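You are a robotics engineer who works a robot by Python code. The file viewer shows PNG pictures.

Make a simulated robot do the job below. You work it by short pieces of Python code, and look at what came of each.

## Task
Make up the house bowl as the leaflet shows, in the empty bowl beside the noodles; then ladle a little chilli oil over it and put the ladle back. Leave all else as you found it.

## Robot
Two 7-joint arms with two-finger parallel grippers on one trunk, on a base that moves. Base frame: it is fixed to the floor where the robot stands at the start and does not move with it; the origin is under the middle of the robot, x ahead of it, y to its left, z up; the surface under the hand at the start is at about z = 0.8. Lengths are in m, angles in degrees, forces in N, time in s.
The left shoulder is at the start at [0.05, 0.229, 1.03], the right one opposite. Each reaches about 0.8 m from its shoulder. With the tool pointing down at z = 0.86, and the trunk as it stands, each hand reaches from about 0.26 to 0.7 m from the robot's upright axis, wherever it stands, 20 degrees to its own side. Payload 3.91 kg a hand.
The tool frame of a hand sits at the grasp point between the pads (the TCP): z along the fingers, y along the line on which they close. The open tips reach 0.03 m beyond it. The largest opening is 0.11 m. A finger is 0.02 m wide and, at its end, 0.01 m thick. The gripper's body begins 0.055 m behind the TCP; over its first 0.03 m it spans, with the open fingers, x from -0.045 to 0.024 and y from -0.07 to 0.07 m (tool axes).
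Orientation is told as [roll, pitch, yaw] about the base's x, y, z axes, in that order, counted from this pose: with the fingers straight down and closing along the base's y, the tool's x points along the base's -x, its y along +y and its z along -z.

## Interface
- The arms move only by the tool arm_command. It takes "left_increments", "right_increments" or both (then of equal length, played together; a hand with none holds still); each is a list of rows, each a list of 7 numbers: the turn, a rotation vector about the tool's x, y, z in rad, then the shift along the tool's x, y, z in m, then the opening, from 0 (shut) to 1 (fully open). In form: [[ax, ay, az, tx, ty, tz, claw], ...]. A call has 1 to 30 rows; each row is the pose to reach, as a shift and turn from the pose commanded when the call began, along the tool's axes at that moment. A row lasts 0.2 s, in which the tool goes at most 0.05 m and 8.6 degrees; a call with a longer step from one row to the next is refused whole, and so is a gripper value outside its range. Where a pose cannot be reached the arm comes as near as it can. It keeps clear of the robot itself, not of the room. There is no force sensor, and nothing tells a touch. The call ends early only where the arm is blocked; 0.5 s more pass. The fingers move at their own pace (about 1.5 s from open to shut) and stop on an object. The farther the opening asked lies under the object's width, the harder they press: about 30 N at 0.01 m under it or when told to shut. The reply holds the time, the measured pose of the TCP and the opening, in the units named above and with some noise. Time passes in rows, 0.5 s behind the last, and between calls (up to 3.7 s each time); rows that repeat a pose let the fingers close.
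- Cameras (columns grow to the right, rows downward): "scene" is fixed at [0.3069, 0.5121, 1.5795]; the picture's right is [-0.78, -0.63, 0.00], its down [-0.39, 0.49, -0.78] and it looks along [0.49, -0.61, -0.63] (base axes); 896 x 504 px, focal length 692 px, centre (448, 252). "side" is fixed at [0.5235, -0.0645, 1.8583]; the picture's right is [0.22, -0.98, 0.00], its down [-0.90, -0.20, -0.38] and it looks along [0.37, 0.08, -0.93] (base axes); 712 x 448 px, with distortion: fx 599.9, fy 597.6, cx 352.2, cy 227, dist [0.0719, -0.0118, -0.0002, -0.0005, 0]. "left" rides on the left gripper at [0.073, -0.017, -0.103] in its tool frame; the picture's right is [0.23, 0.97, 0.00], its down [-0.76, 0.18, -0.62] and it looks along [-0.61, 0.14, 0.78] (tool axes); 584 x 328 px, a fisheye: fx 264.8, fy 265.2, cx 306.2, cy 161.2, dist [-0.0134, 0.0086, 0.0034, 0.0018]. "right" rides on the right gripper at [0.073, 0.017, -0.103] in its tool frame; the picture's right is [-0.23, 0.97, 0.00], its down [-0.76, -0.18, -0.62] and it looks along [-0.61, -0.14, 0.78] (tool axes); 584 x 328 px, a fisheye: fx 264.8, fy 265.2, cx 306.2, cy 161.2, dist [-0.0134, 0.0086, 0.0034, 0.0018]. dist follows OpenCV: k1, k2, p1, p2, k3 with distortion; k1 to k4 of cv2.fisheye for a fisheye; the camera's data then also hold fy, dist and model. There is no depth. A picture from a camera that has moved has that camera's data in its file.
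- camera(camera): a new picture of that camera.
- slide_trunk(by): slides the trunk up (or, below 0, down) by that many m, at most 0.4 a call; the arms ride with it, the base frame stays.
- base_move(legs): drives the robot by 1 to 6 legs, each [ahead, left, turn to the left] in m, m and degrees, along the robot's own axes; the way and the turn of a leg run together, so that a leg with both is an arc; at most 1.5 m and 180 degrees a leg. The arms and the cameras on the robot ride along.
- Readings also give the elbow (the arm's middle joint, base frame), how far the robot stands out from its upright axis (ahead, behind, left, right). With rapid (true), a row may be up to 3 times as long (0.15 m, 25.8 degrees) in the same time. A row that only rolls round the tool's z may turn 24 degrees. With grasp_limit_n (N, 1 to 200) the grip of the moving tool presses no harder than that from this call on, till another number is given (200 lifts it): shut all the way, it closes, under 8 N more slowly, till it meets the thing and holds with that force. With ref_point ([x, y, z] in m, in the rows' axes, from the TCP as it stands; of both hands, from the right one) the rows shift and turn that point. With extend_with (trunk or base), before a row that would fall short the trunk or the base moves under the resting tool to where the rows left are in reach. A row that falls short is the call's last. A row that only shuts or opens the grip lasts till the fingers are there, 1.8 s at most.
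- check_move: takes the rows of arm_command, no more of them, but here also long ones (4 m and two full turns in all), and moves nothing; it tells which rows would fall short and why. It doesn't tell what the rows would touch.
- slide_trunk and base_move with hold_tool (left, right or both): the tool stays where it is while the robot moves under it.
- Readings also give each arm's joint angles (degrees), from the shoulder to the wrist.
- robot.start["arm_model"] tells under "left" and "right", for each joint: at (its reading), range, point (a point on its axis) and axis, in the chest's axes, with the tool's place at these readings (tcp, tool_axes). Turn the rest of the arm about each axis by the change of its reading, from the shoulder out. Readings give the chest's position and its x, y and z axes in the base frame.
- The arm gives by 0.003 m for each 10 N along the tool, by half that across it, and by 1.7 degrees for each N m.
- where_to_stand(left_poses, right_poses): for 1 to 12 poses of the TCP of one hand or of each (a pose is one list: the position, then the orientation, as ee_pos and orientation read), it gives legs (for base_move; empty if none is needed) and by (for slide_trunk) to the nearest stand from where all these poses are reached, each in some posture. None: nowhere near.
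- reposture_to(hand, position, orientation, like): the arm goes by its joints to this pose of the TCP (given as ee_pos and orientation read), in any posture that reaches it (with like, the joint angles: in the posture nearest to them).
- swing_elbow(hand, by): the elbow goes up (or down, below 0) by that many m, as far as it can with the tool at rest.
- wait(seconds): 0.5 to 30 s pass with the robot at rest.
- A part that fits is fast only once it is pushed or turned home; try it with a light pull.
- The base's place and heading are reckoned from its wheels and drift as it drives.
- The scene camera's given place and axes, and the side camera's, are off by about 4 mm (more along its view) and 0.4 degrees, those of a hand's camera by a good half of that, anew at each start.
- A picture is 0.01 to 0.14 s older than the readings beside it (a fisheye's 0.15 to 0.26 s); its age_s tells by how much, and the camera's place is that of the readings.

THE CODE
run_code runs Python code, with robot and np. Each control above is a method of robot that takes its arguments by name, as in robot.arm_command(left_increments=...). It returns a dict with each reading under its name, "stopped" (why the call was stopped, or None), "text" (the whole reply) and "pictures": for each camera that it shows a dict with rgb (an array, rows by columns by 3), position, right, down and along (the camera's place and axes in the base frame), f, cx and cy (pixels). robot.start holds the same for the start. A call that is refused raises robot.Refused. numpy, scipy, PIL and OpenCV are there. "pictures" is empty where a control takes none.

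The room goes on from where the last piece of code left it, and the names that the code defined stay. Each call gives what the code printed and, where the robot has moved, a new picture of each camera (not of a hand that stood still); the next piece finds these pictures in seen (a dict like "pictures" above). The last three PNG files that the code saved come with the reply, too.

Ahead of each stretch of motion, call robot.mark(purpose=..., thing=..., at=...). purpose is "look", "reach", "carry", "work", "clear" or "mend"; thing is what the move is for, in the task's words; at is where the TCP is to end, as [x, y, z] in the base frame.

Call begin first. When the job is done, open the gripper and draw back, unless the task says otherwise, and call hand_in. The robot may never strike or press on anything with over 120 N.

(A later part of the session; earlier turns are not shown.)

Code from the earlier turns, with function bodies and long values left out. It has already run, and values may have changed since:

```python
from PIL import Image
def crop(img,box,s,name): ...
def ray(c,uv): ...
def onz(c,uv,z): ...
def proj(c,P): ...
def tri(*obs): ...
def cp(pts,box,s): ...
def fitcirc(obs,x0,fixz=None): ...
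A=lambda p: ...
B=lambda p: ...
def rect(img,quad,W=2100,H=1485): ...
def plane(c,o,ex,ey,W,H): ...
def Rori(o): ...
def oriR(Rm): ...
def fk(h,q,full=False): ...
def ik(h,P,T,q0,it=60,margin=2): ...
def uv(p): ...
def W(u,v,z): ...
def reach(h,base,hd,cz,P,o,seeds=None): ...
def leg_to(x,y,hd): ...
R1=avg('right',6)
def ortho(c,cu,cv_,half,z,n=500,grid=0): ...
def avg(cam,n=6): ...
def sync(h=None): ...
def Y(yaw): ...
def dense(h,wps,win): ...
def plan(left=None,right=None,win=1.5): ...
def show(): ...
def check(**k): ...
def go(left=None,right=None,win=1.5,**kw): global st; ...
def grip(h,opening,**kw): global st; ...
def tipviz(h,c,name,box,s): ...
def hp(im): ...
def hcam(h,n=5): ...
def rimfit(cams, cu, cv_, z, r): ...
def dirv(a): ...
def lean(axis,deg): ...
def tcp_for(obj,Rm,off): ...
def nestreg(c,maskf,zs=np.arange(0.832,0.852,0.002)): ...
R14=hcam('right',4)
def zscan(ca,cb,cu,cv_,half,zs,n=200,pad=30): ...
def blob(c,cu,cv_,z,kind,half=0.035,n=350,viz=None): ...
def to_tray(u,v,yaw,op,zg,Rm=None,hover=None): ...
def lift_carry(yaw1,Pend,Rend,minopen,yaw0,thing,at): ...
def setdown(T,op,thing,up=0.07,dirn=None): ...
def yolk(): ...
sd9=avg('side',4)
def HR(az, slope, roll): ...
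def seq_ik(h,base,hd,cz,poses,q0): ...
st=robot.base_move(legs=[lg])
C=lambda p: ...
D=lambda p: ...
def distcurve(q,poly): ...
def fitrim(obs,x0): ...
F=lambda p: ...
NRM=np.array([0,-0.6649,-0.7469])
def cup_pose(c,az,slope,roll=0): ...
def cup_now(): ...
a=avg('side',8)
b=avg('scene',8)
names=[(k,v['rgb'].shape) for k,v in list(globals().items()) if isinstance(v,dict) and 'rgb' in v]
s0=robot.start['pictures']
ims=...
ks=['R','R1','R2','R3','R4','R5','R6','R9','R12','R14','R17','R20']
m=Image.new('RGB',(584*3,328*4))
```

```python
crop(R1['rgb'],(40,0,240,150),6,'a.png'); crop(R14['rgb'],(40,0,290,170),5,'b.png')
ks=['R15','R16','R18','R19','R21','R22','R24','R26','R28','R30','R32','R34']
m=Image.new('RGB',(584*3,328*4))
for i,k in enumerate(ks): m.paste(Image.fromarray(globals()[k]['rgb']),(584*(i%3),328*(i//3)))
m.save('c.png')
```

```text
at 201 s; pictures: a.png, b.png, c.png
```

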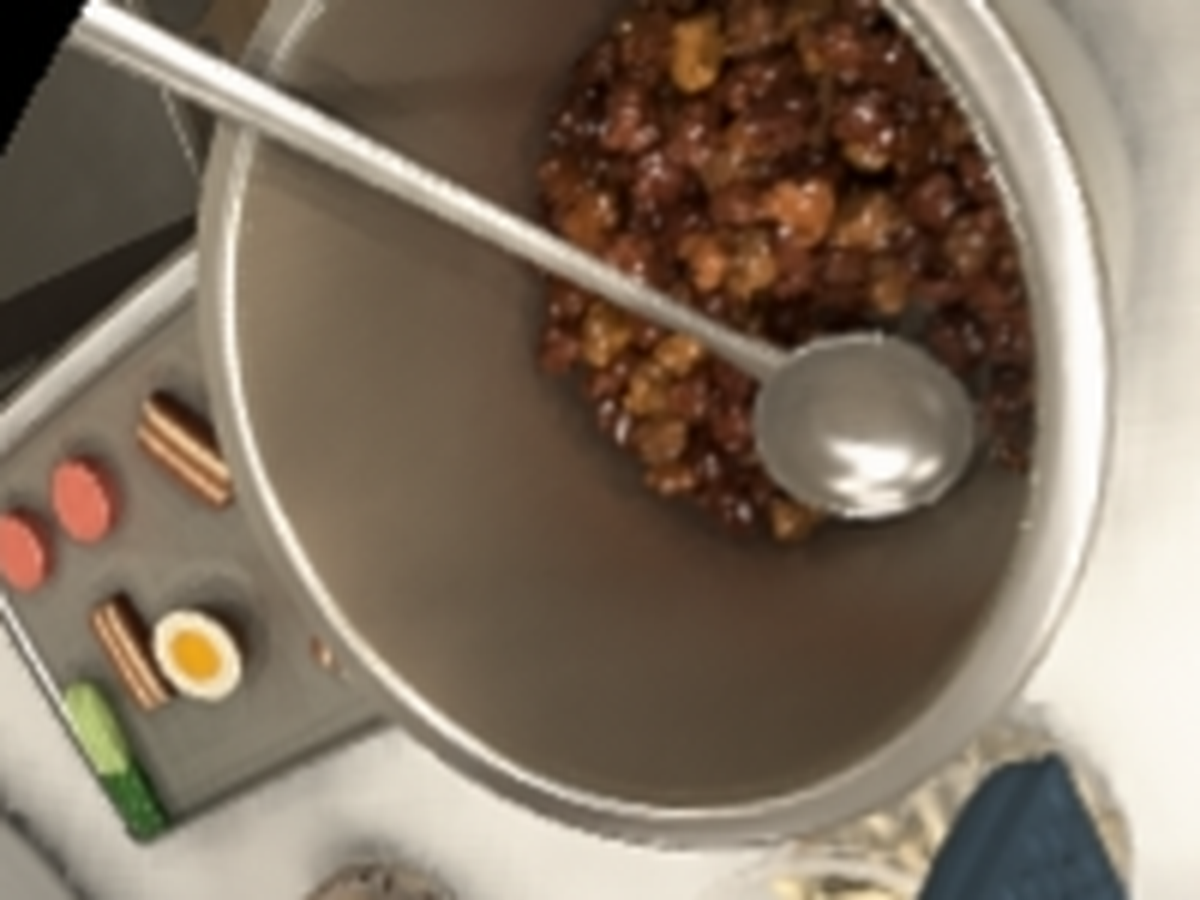

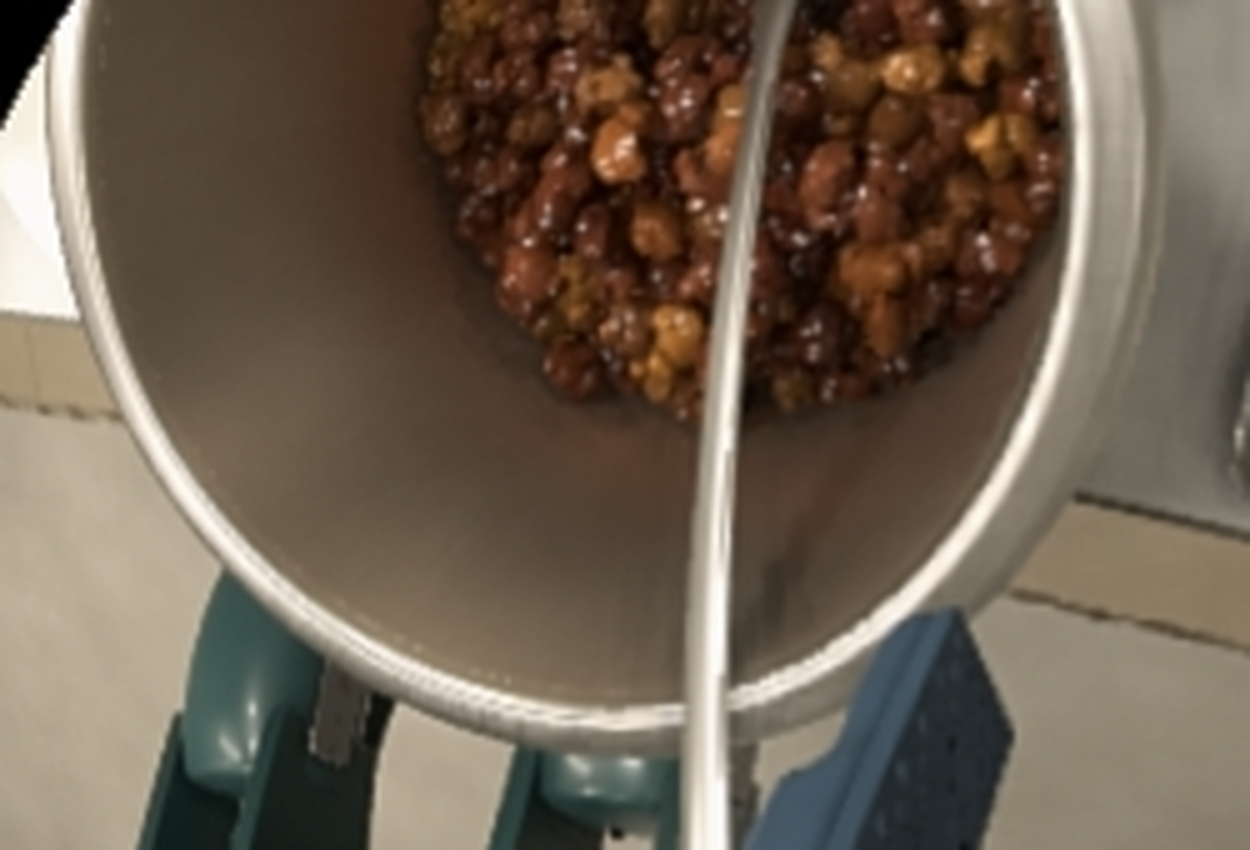

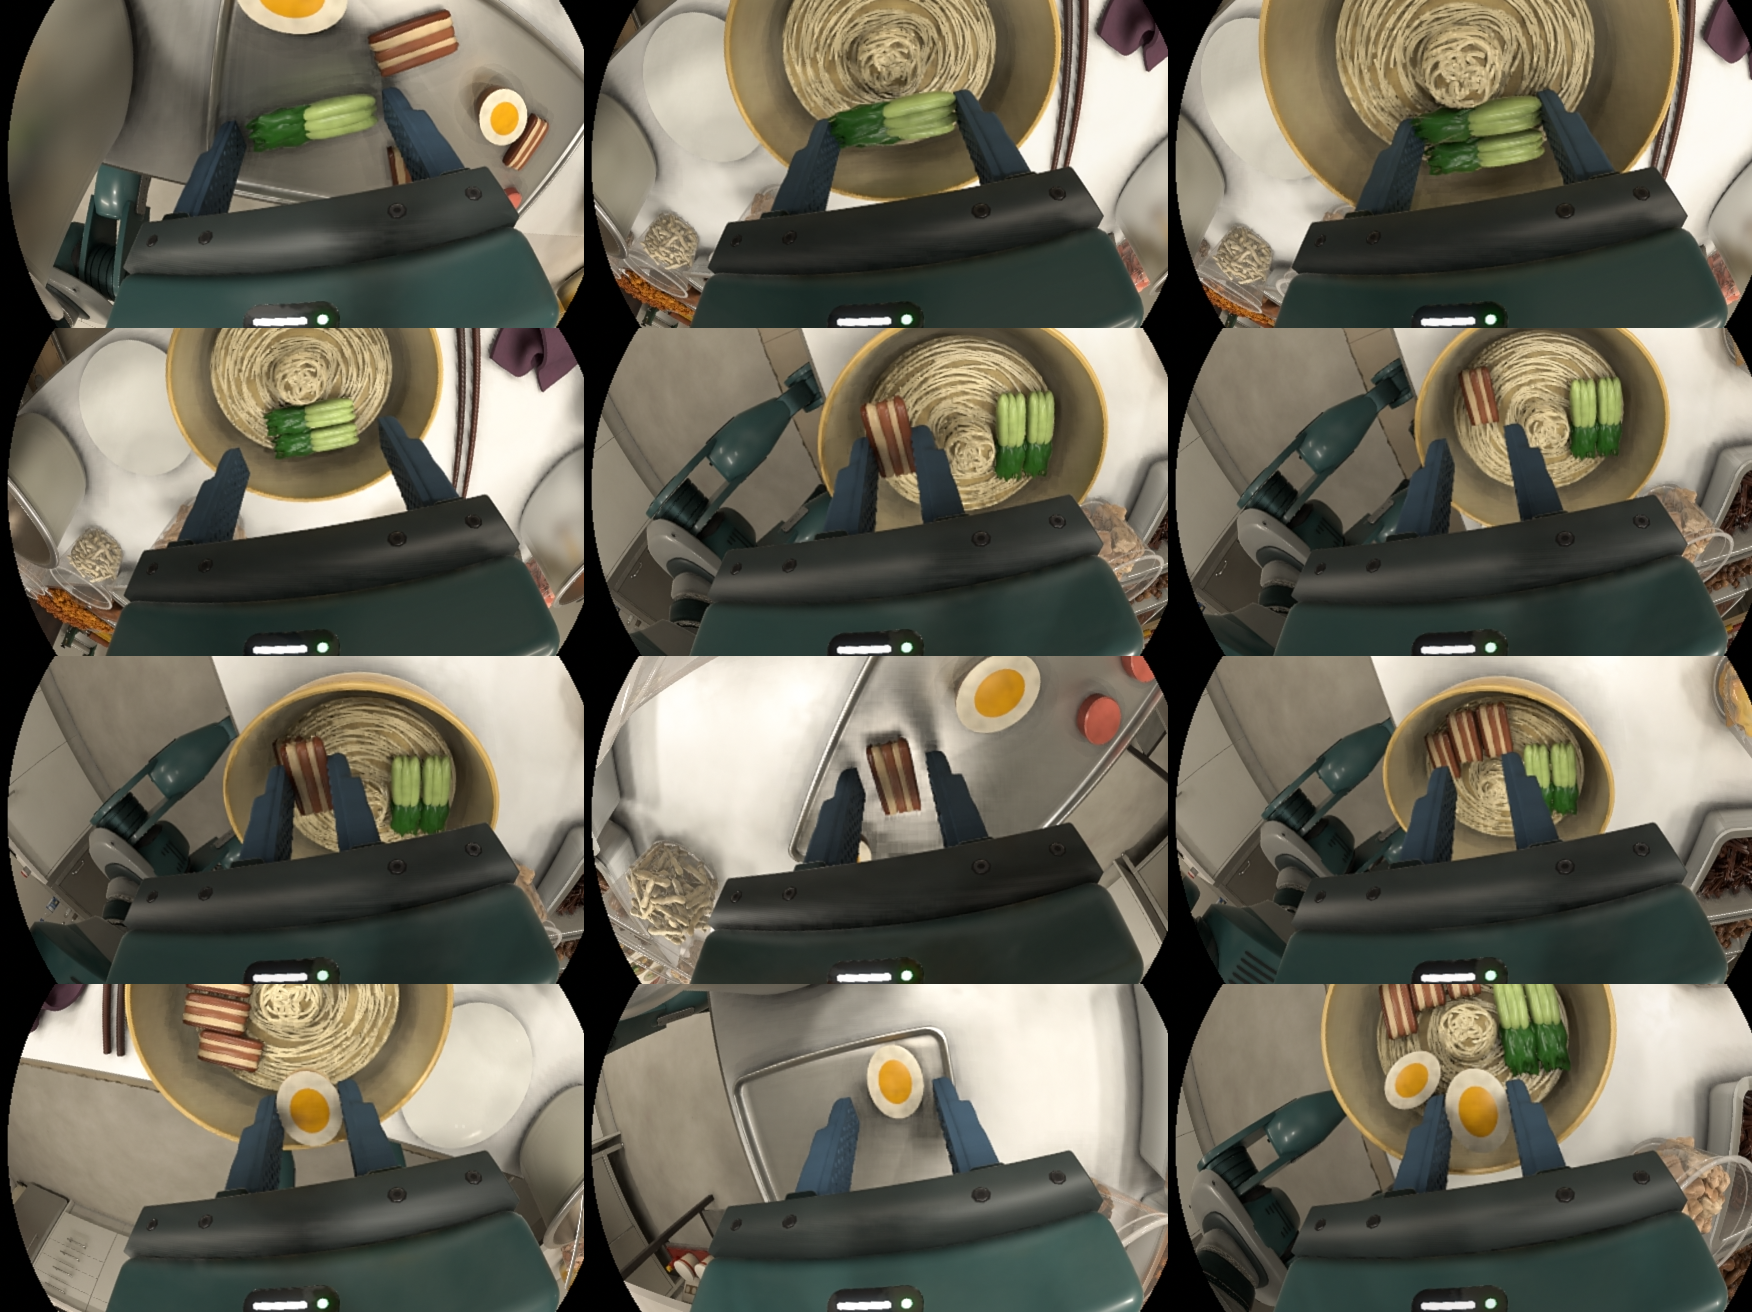

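```python
def campose(h,n=40):
    ps=[robot.camera(camera=h)['pictures'][h] for _ in range(n)]
    A=np.array([np.r_[p['position'],p['along'],p['right']] for p in ps]); return A.mean(0),A.std(0)
base0=campose('left',30); print(base0)
C0=W(0.915,0.005,1.005)
P,Rm=cup_pose(C0,-36,48.6,roll=38)
n=Rm@NRM; print(uv(n),np.degrees(np.arccos(n[2])))
robot.mark(purpose='work',thing='ladle: tip excess chilli oil back into its pot',at=P.tolist())
go(left=[(P,Rm,None,0.03,8)],win=1.0)
print(st['pictures'].keys())
T=[st['pictures']]
T.append({k:robot.camera(camera=k)['pictures'][k] for k in ('side','left')})
cup_now()
ims=[];
m=Image.new('RGB',(1400,1300))
for i,t in enumerate(T):
    if 'side' in t: m.paste(Image.fromarray(t['side']['rgb']).crop((215,130,355,270)).resize((700,700),Image.LANCZOS),(700*i,0))
    if 'left' in t: m.paste(Image.fromarray(t['left']['rgb']).crop((240,0,380,120)).resize((700,600),Image.LANCZOS),(700*i,700))
m.save('a.png')
```

```text
(array([ 0.6375,  0.2044,  1.2925,  0.6508,  0.3435, -0.6771, -0.7489,  0.1427, -0.6472]), array([0., 0., 0., 0., 0., 0., 0., 0., 0.]))
[-0.3223 -0.2719  0.9068] 24.939814687959533
left uvz [0.7669 0.1479 1.2167] ori [-34.8, -23.9, 31.4] open 0.0027 err [-0.9  0.9  1.6] q [107.7, 67.8, -90.8, 67.4, 114.5, -73.1, 15.5] elbow [0.378 0.196 1.275]
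right uvz [ 0.5311 -0.6195  1.0693] ori [-5.3, 47.9, -89.5] open 0.0884 err [ 1.1  0.6 -0.7] q [62.7, 95.1, -71.2, 115.5, -43.2, 68.5, -77.4] elbow [ 0.245 -0.849  1.241]
t 203.1 stopped None chest [0.2411, -0.2794, 1.2313]
dict_keys([])
cup [0.9137 0.0057 1.0064] tilt 24.8 [-0.3206 -0.2707  0.9077]
at 203 s; pictures: scene, left, side, a.png
```

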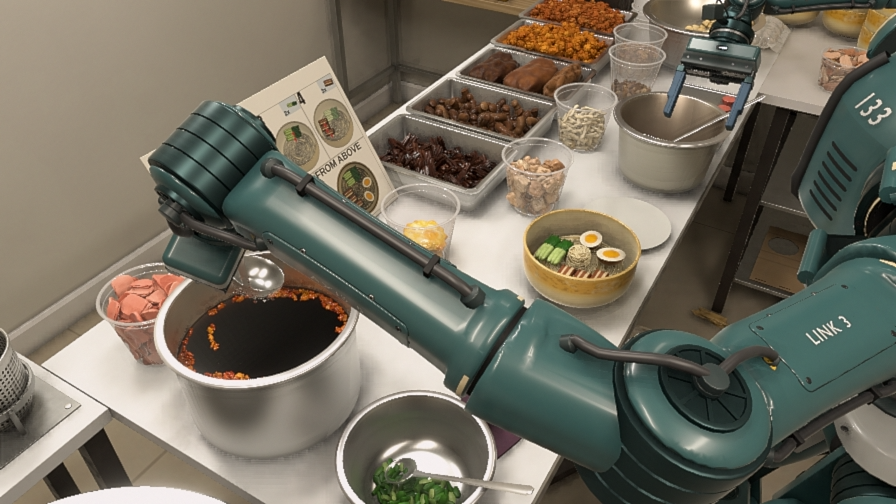

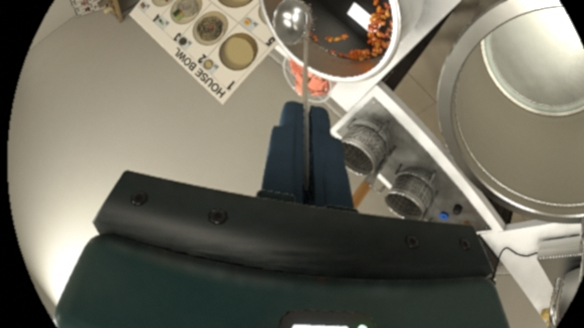

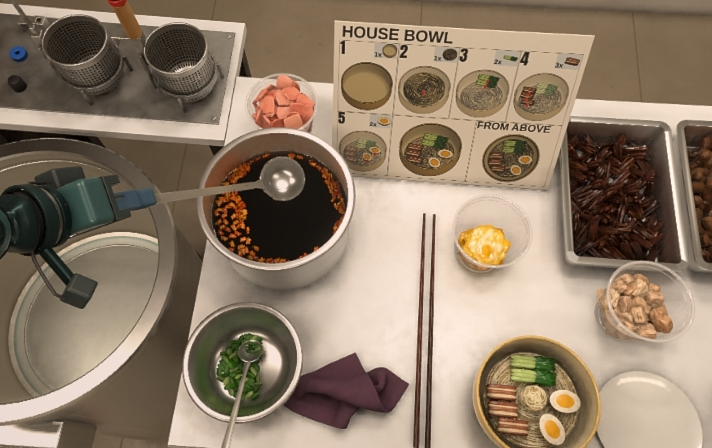

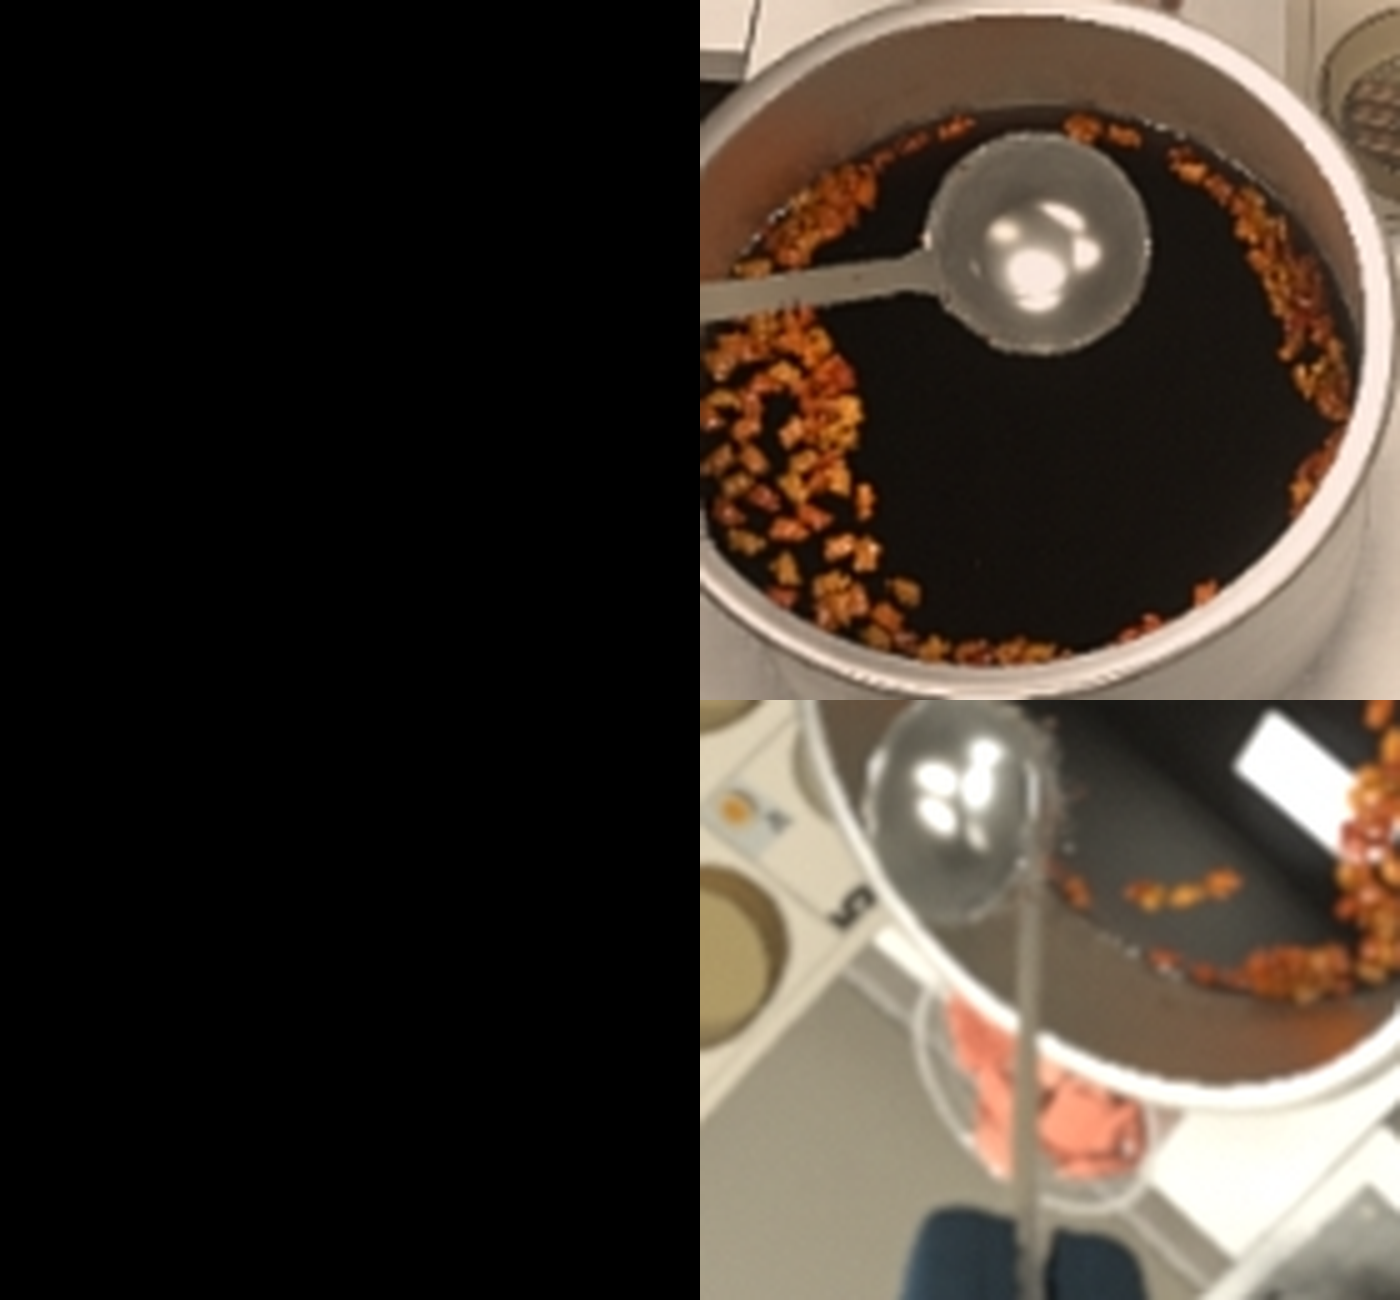

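```python
a2=avg('side',8); b2=avg('scene',8); l2=avg('left',8); r2=avg('right',4)
crop(a2['rgb'],(245,145,320,215),12,'a.png'); crop(b2['rgb'],(215,235,305,315),11,'b.png'); crop(l2['rgb'],(255,0,335,60),12,'l.png')
```

```text
at 203 s; pictures: a.png, b.png, l.png
```

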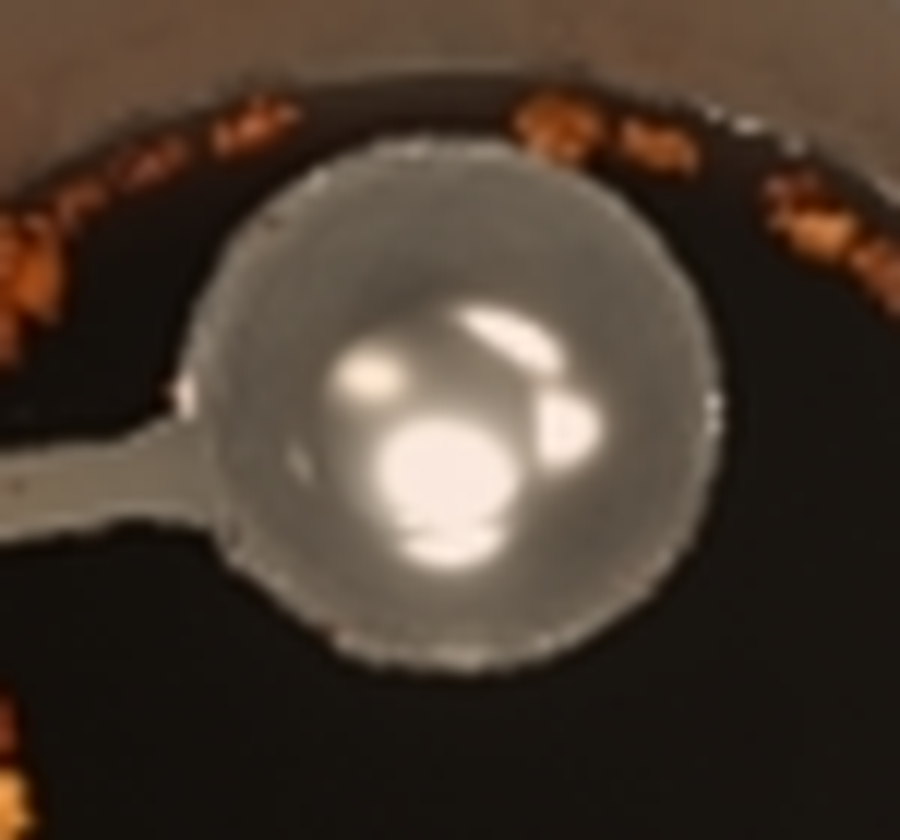

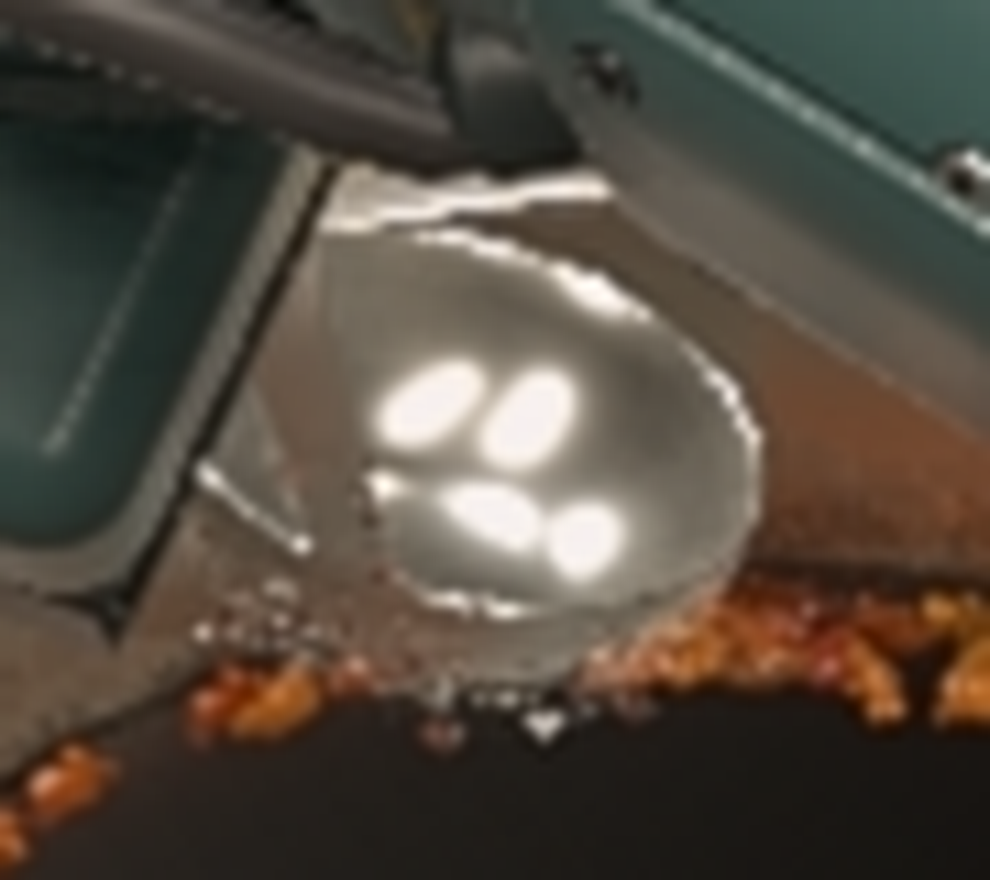

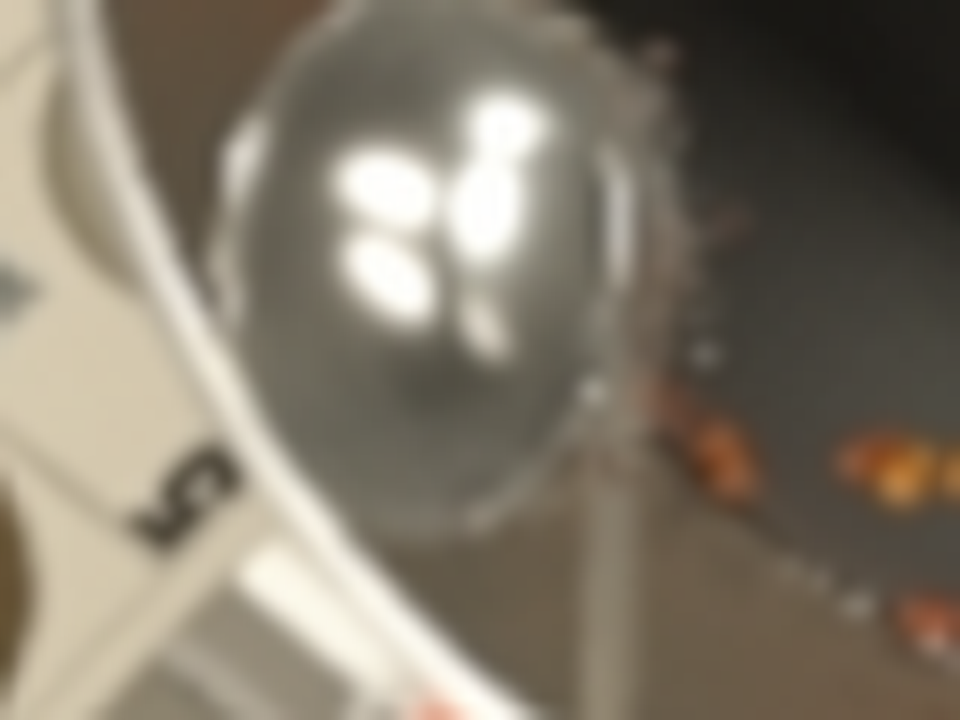

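```python
def look(name='a.png',box=(215,130,355,270)):
    s=robot.camera(camera='side')['pictures']['side']; l_=robot.camera(camera='left')['pictures']['left']
    return s,l_
def sheet(Ts,name='a.png',box=(235,140,345,250)):
    m=Image.new('RGB',(550*len(Ts),550+440))
    for i,(s,l_) in enumerate(Ts):
        m.paste(Image.fromarray(s['rgb']).crop(box).resize((550,550),Image.LANCZOS),(550*i,0))
        m.paste(Image.fromarray(l_['rgb']).crop((245,0,345,80)).resize((550,440),Image.LANCZOS),(550*i,550))
    m.save(name)
P,Rm=cup_pose(W(0.930,-0.002,0.894),-36,48.6,roll=38)
P1,_=cup_pose(W(0.928,-0.001,0.93),-36,48.6,roll=38)
robot.mark(purpose='mend',thing='ladle: dip it again to fill it with chilli oil',at=P.tolist())
go(left=[(P1,Rm,None,0.025),(P,Rm,None,0.008)],win=1.5)
cup_now()
Ts=[look()]
Ts.append(look())
sheet(Ts)
```

```text
left uvz [0.7809 0.1405 1.1032] ori [-34.9, -24.0, 31.6] open 0.0028 err [-1.8  0.4 -0.9] q [96.9, 68.7, -96.6, 70.3, 118.9, -57.6, 9.7] elbow [0.374 0.201 1.24 ]
right uvz [ 0.5312 -0.6196  1.0693] ori [-5.3, 47.9, -89.5] open 0.0884 err [ 1.2  0.5 -0.7] q [61.7, 95.2, -69.9, 115.5, -43.0, 68.7, -77.2] elbow [ 0.246 -0.851  1.24 ]
t 205.4 stopped None chest [0.2405, -0.2794, 1.2302]
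cup [ 0.9286 -0.0014  0.8934] tilt 24.9 [-0.3219 -0.2709  0.9071]
at 207 s; pictures: scene, left, side, a.png
```

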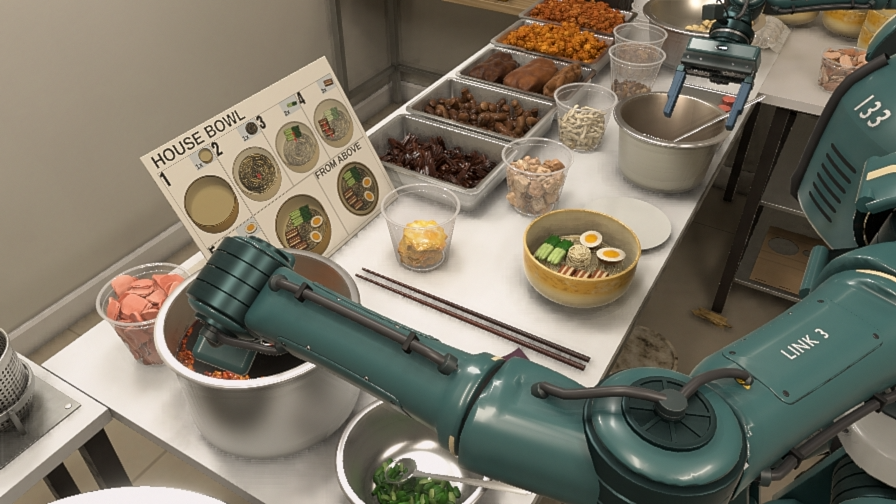

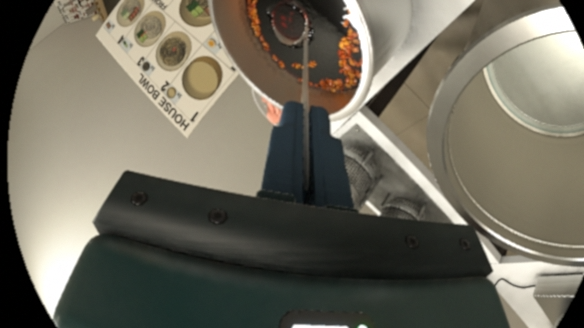

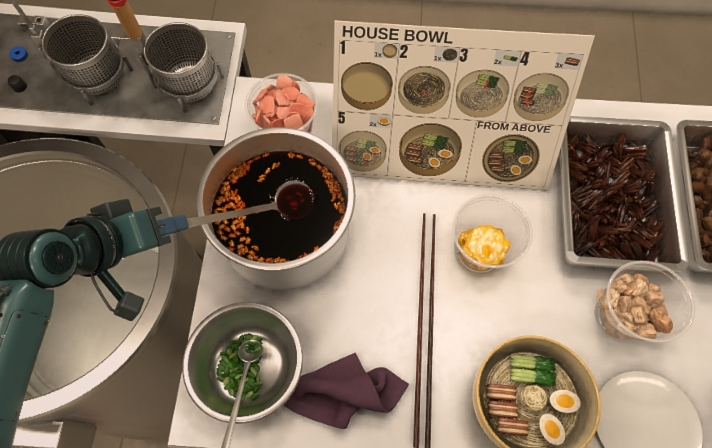

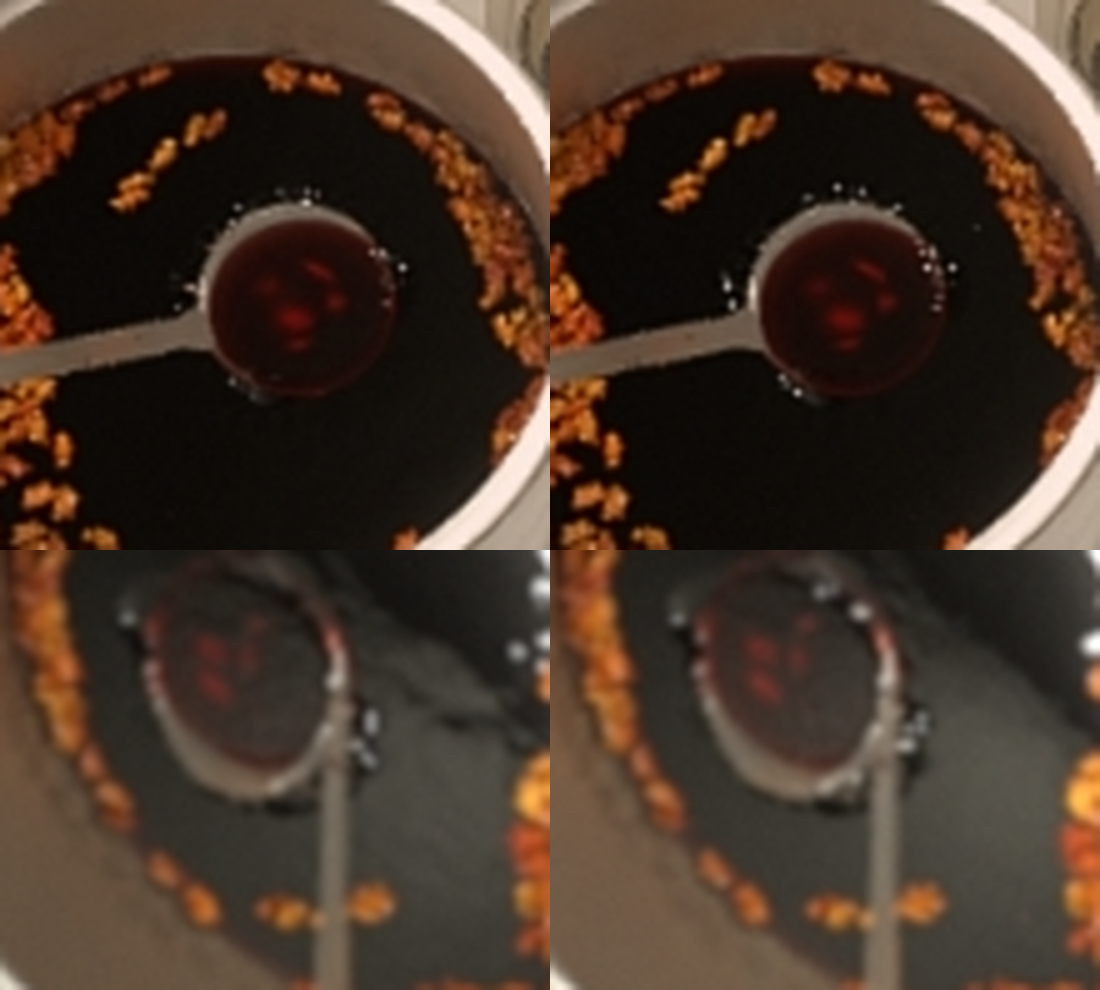

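```python
P,Rm=cup_pose(W(0.928,-0.001,0.935),-36,48.6,roll=28)
robot.mark(purpose='work',thing='ladle: scoop a little chilli oil',at=P.tolist())
go(left=[(P,Rm,None,0.005,3)],win=1.5)
cup_now()
Ts=[look()]
Ts.append(look())
sheet(Ts)
```

```text
left uvz [0.7763 0.141  1.142 ] ori [-38.0, -18.3, 39.9] open 0.0027 err [ 0.1  0.3 -0. ] q [101.1, 69.3, -95.3, 70.8, 117.3, -62.4, 22.0] elbow [0.374 0.202 1.25 ]
right uvz [ 0.5312 -0.6195  1.0693] ori [-5.3, 47.9, -89.5] open 0.0884 err [ 1.2  0.6 -0.7] q [61.7, 95.2, -69.9, 115.5, -43.0, 68.7, -77.2] elbow [ 0.246 -0.851  1.24 ]
t 210.0 stopped None chest [0.2405, -0.2793, 1.2302]
cup [ 0.9285 -0.0011  0.9355] tilt 18.7 [-0.2314 -0.2208  0.9474]
at 210 s; pictures: scene, left, side, a.png
```

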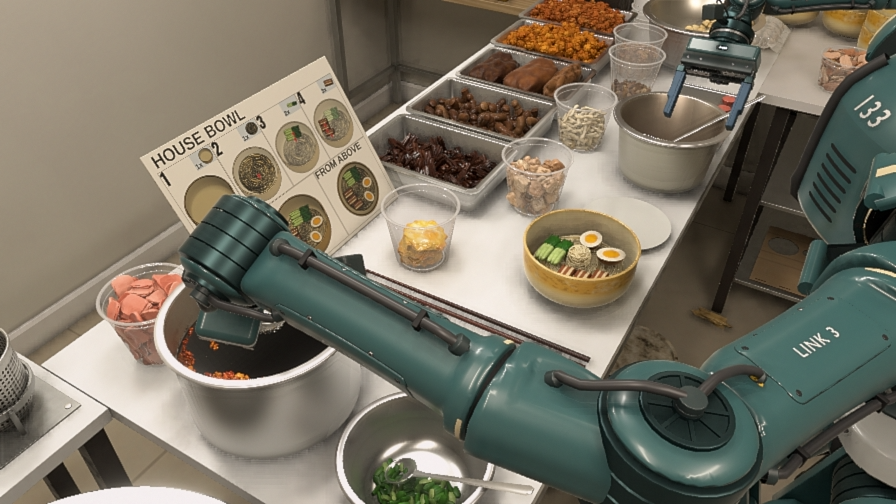

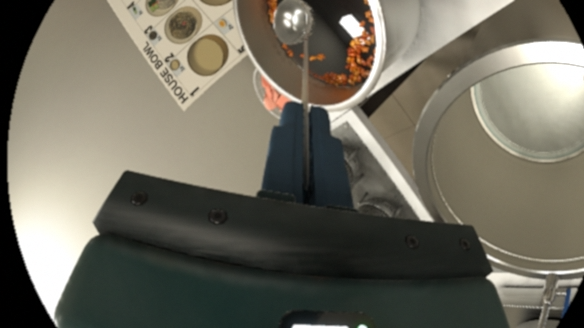

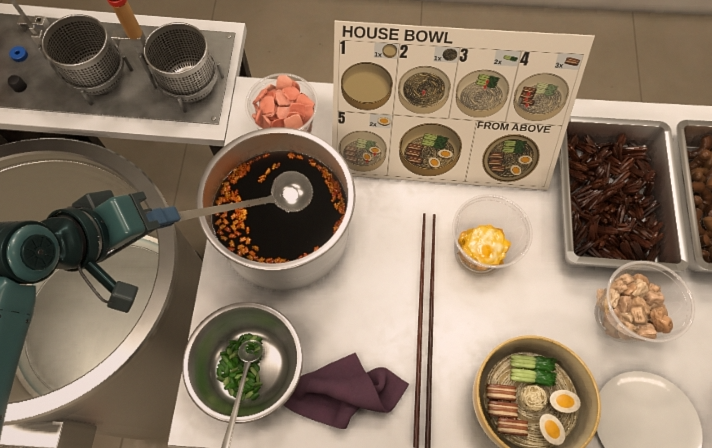

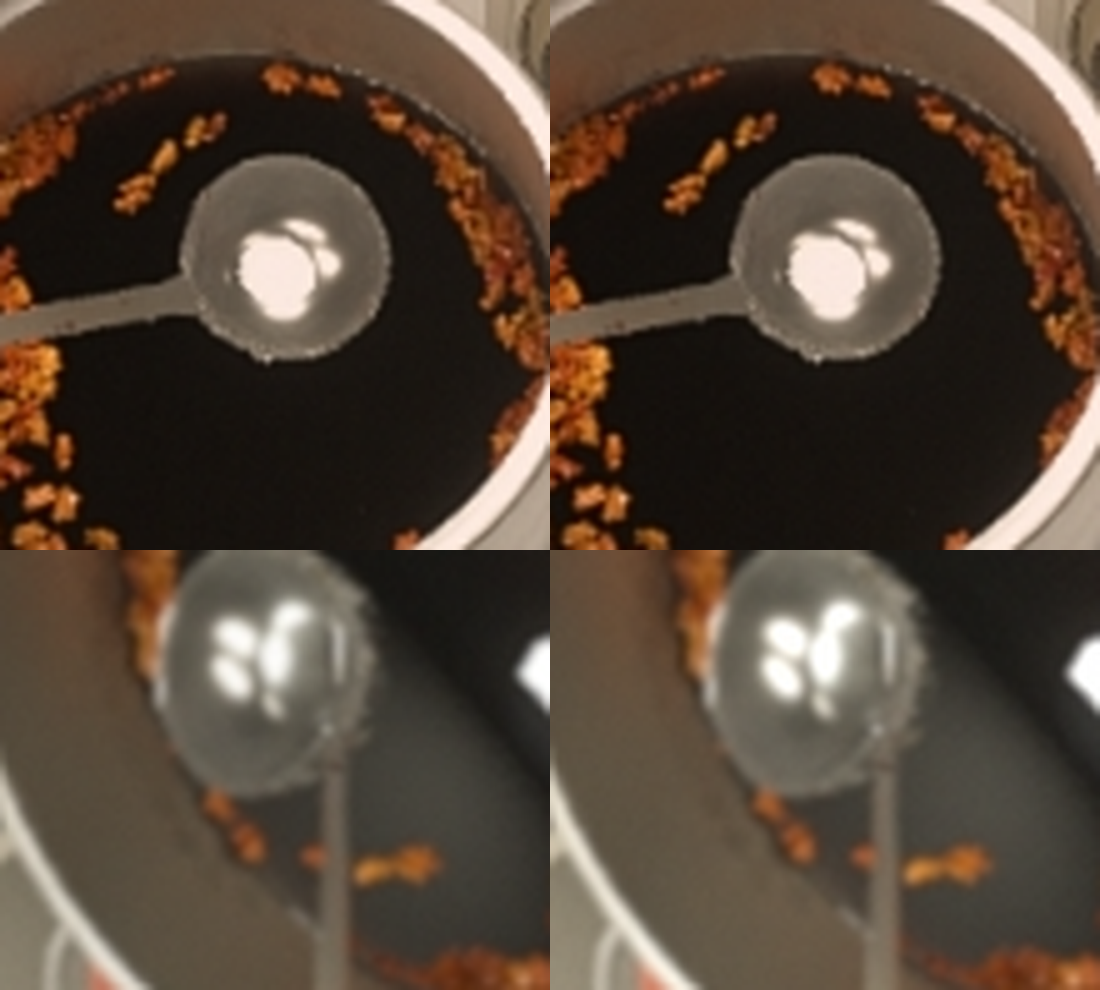

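```python
a3=avg('side',12); l3=avg('left',12); b3=avg('scene',6)
crop(a3['rgb'],(260,160,325,225),15,'a.png'); crop(l3['rgb'],(260,0,330,55),14,'l.png')
# colour at the far wall of the pot and in the bulk
for nm,c in (('start',sd9),('tilt25',a2),('now',a3)):
    print(nm,[c['rgb'][y,278:284].mean(0).round().astype(int).tolist() for y in range(148,159)],c['rgb'][225:240,270:300].mean((0,1)).round())
print(robot.camera(camera='side')['pictures']['side'].keys())
```

```text
start [[85, 61, 45], [87, 66, 51], [57, 39, 27], [46, 31, 22], [40, 26, 19], [36, 21, 14], [38, 18, 9], [52, 22, 10], [75, 32, 14], [92, 43, 22], [92, 46, 27]] [71. 36. 18.]
tilt25 [[97, 77, 59], [98, 78, 61], [100, 83, 67], [64, 48, 35], [54, 40, 29], [48, 35, 26], [42, 28, 20], [39, 26, 17], [82, 70, 58], [133, 120, 107], [116, 104, 90]] [22. 18. 13.]
now [[96, 76, 57], [96, 77, 59], [100, 82, 67], [62, 48, 35], [52, 38, 28], [46, 33, 24], [41, 28, 20], [37, 25, 18], [33, 22, 16], [30, 20, 14], [27, 18, 14]] [22. 18. 14.]
dict_keys(['position', 'right', 'down', 'along', 'f', 'cx', 'cy', 'fy', 'dist', 'model', 'age_s', 'rgb'])
at 210 s; pictures: a.png, l.png
```

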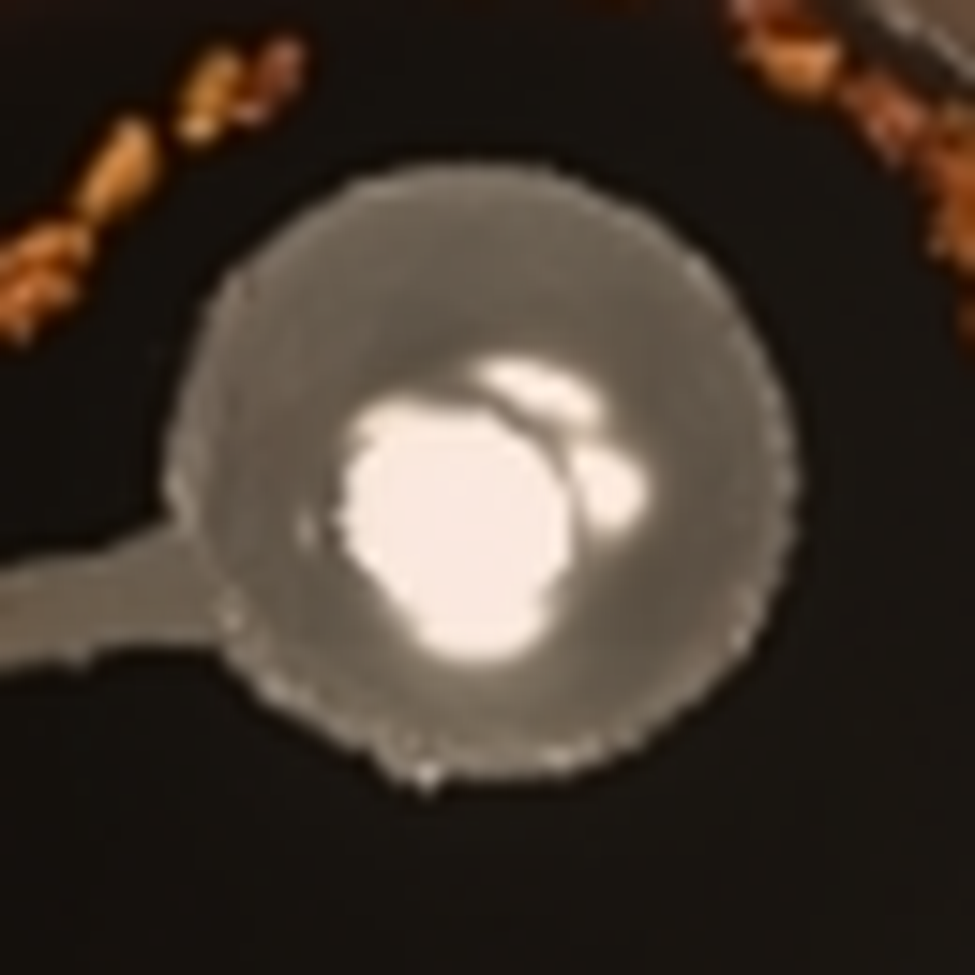

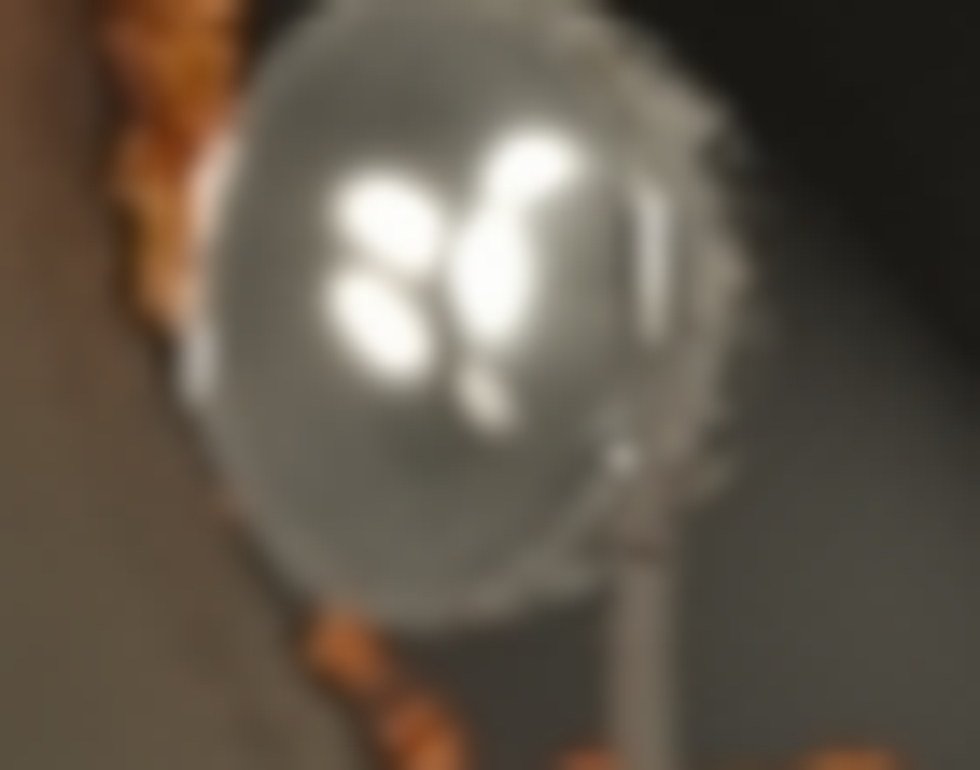

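```python
P,Rm=cup_pose(W(0.928,-0.001,0.901),-36,48.6,roll=0)
P1,R1_=cup_pose(W(0.928,-0.001,0.925),-36,48.6,roll=0)
robot.mark(purpose='mend',thing='ladle: sink its cup level into the chilli oil',at=P.tolist())
go(left=[(P1,R1_,None,0.02,8),(P,Rm,None,0.008,8)],win=1.5)
cup_now()
TA=[look()]
TA.append(look())
sheet(TA)
```

```text
left uvz [0.762  0.1349 1.1002] ori [-41.2, 0.1, 61.5] open 0.0027 err [-1.5 -1.3 -1.3] q [97.4, 72.6, -97.0, 76.7, 117.3, -56.6, 50.0] elbow [0.36  0.209 1.24 ]
right uvz [ 0.5312 -0.6195  1.0693] ori [-5.3, 47.9, -89.5] open 0.0884 err [ 1.2  0.6 -0.7] q [61.7, 95.2, -69.9, 115.5, -43.0, 68.7, -77.2] elbow [ 0.246 -0.851  1.24 ]
t 211.9 stopped None chest [0.2405, -0.2793, 1.2302]
cup [ 0.9249 -0.0028  0.899 ] tilt 0.6 [ 0.0077 -0.0035  0.9999]
at 213 s; pictures: scene, left, side, a.png
```

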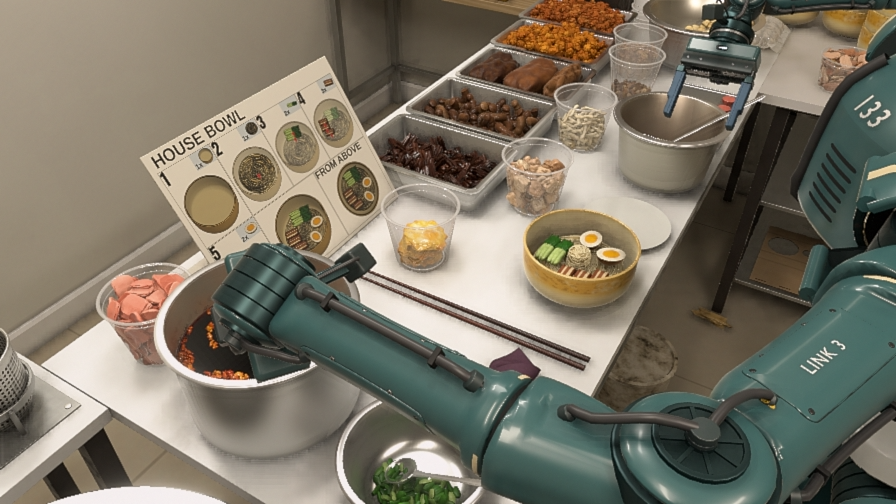

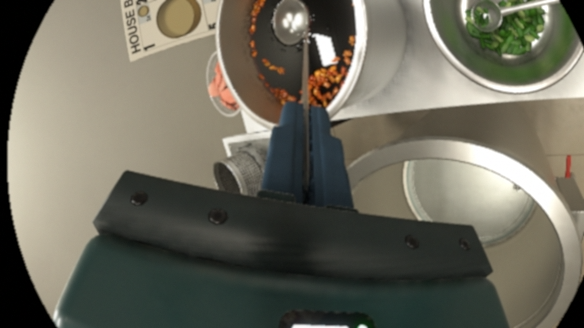

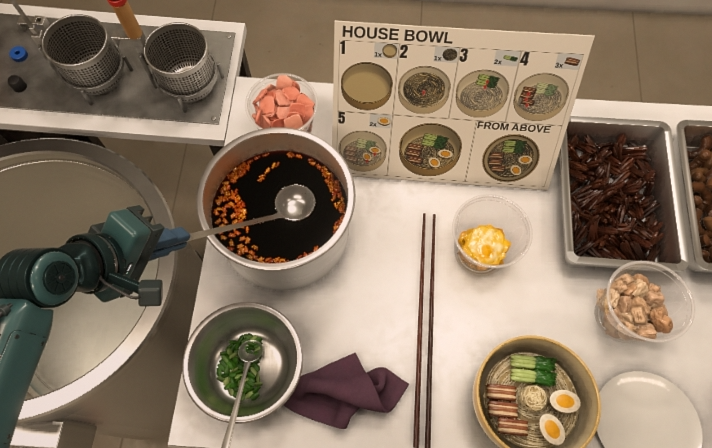

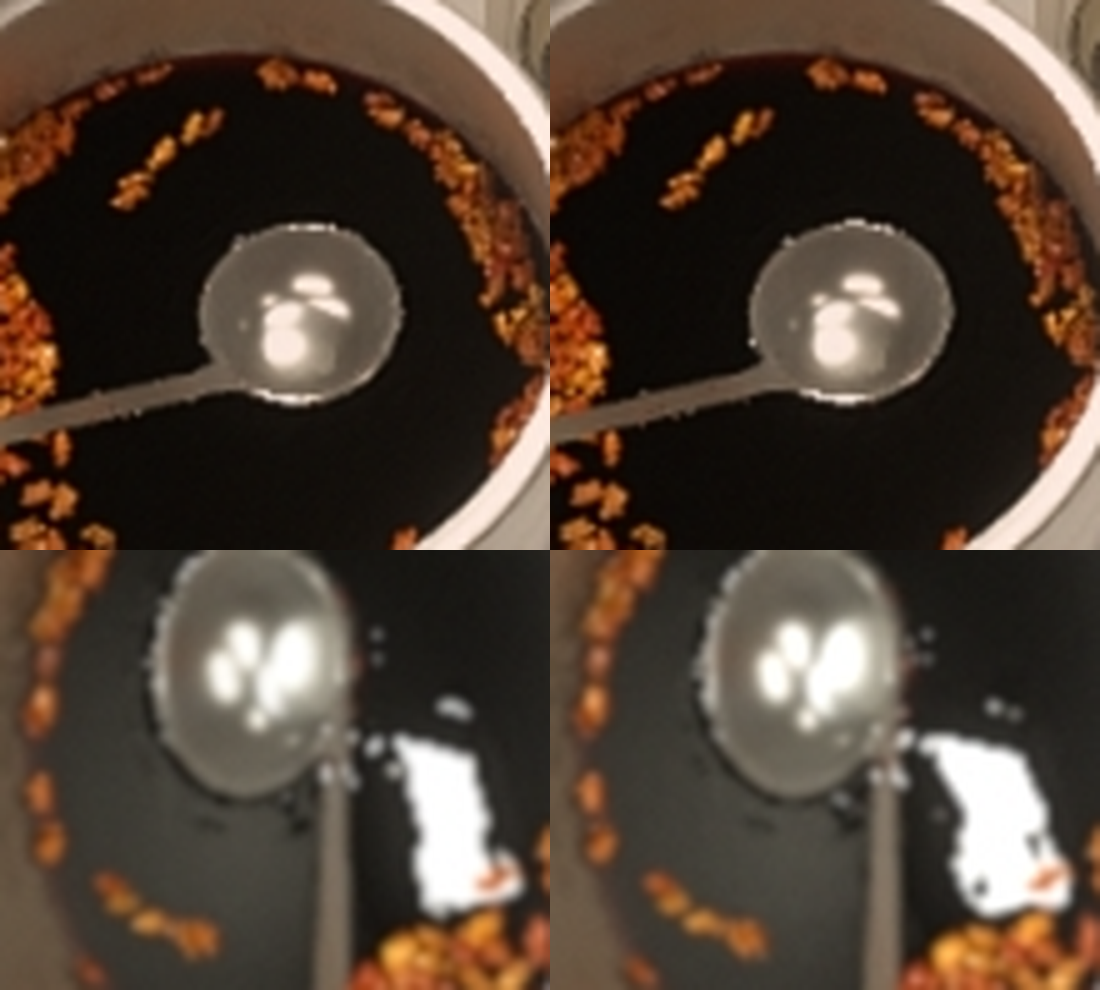

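```python
def cw(u,v,z,az=-36,slope=48.6,roll=0,step=0.03,deg=8):
    P,Rm=cup_pose(W(u,v,z),az,slope,roll); return (P,Rm,None,step,deg)
wp=[cw(0.928,-0.001,0.886,roll=26,step=0.008,deg=7),cw(0.928,-0.001,0.884,roll=24,step=0.0006,deg=0.5),cw(0.926,-0.001,0.93,roll=22,step=0.022),cw(0.905,-0.01,1.05,az=-38,roll=0,step=0.032)]
check(left=wp)
rows,end=plan(wp,None,1.5); print(np.round(rows['left'],3))
```

```text
{'left': 16}
every row is in reach
[[-0.    -0.     0.039 -0.001  0.     0.001  0.   ]
 [-0.    -0.     0.145 -0.003  0.     0.004  0.   ]
 [ 0.    -0.     0.264 -0.006  0.001  0.007  0.   ]
 [ 0.    -0.     0.381 -0.009  0.001  0.009  0.   ]
 [ 0.    -0.     0.444 -0.01   0.001  0.011  0.   ]
 [ 0.    -0.     0.443 -0.01   0.002  0.012  0.   ]
 [ 0.    -0.     0.436 -0.01   0.002  0.012  0.   ]
 [ 0.    -0.     0.428 -0.01   0.002  0.012  0.   ]
 [-0.    -0.     0.42  -0.01   0.002  0.011  0.   ]
 [-0.    -0.     0.407 -0.009 -0.006  0.001  0.   ]
 [ 0.     0.     0.387 -0.008 -0.02  -0.016  0.   ]
 [ 0.     0.004  0.328 -0.005 -0.035 -0.038  0.   ]
 [ 0.     0.01   0.235  0.001 -0.052 -0.063  0.   ]
 [ 0.     0.016  0.141  0.006 -0.068 -0.089  0.   ]
 [ 0.     0.021  0.057  0.011 -0.083 -0.112  0.   ]
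 [ 0.     0.023  0.026  0.013 -0.089 -0.12   0.   ]]
at 218 s; pictures: scene, side
```

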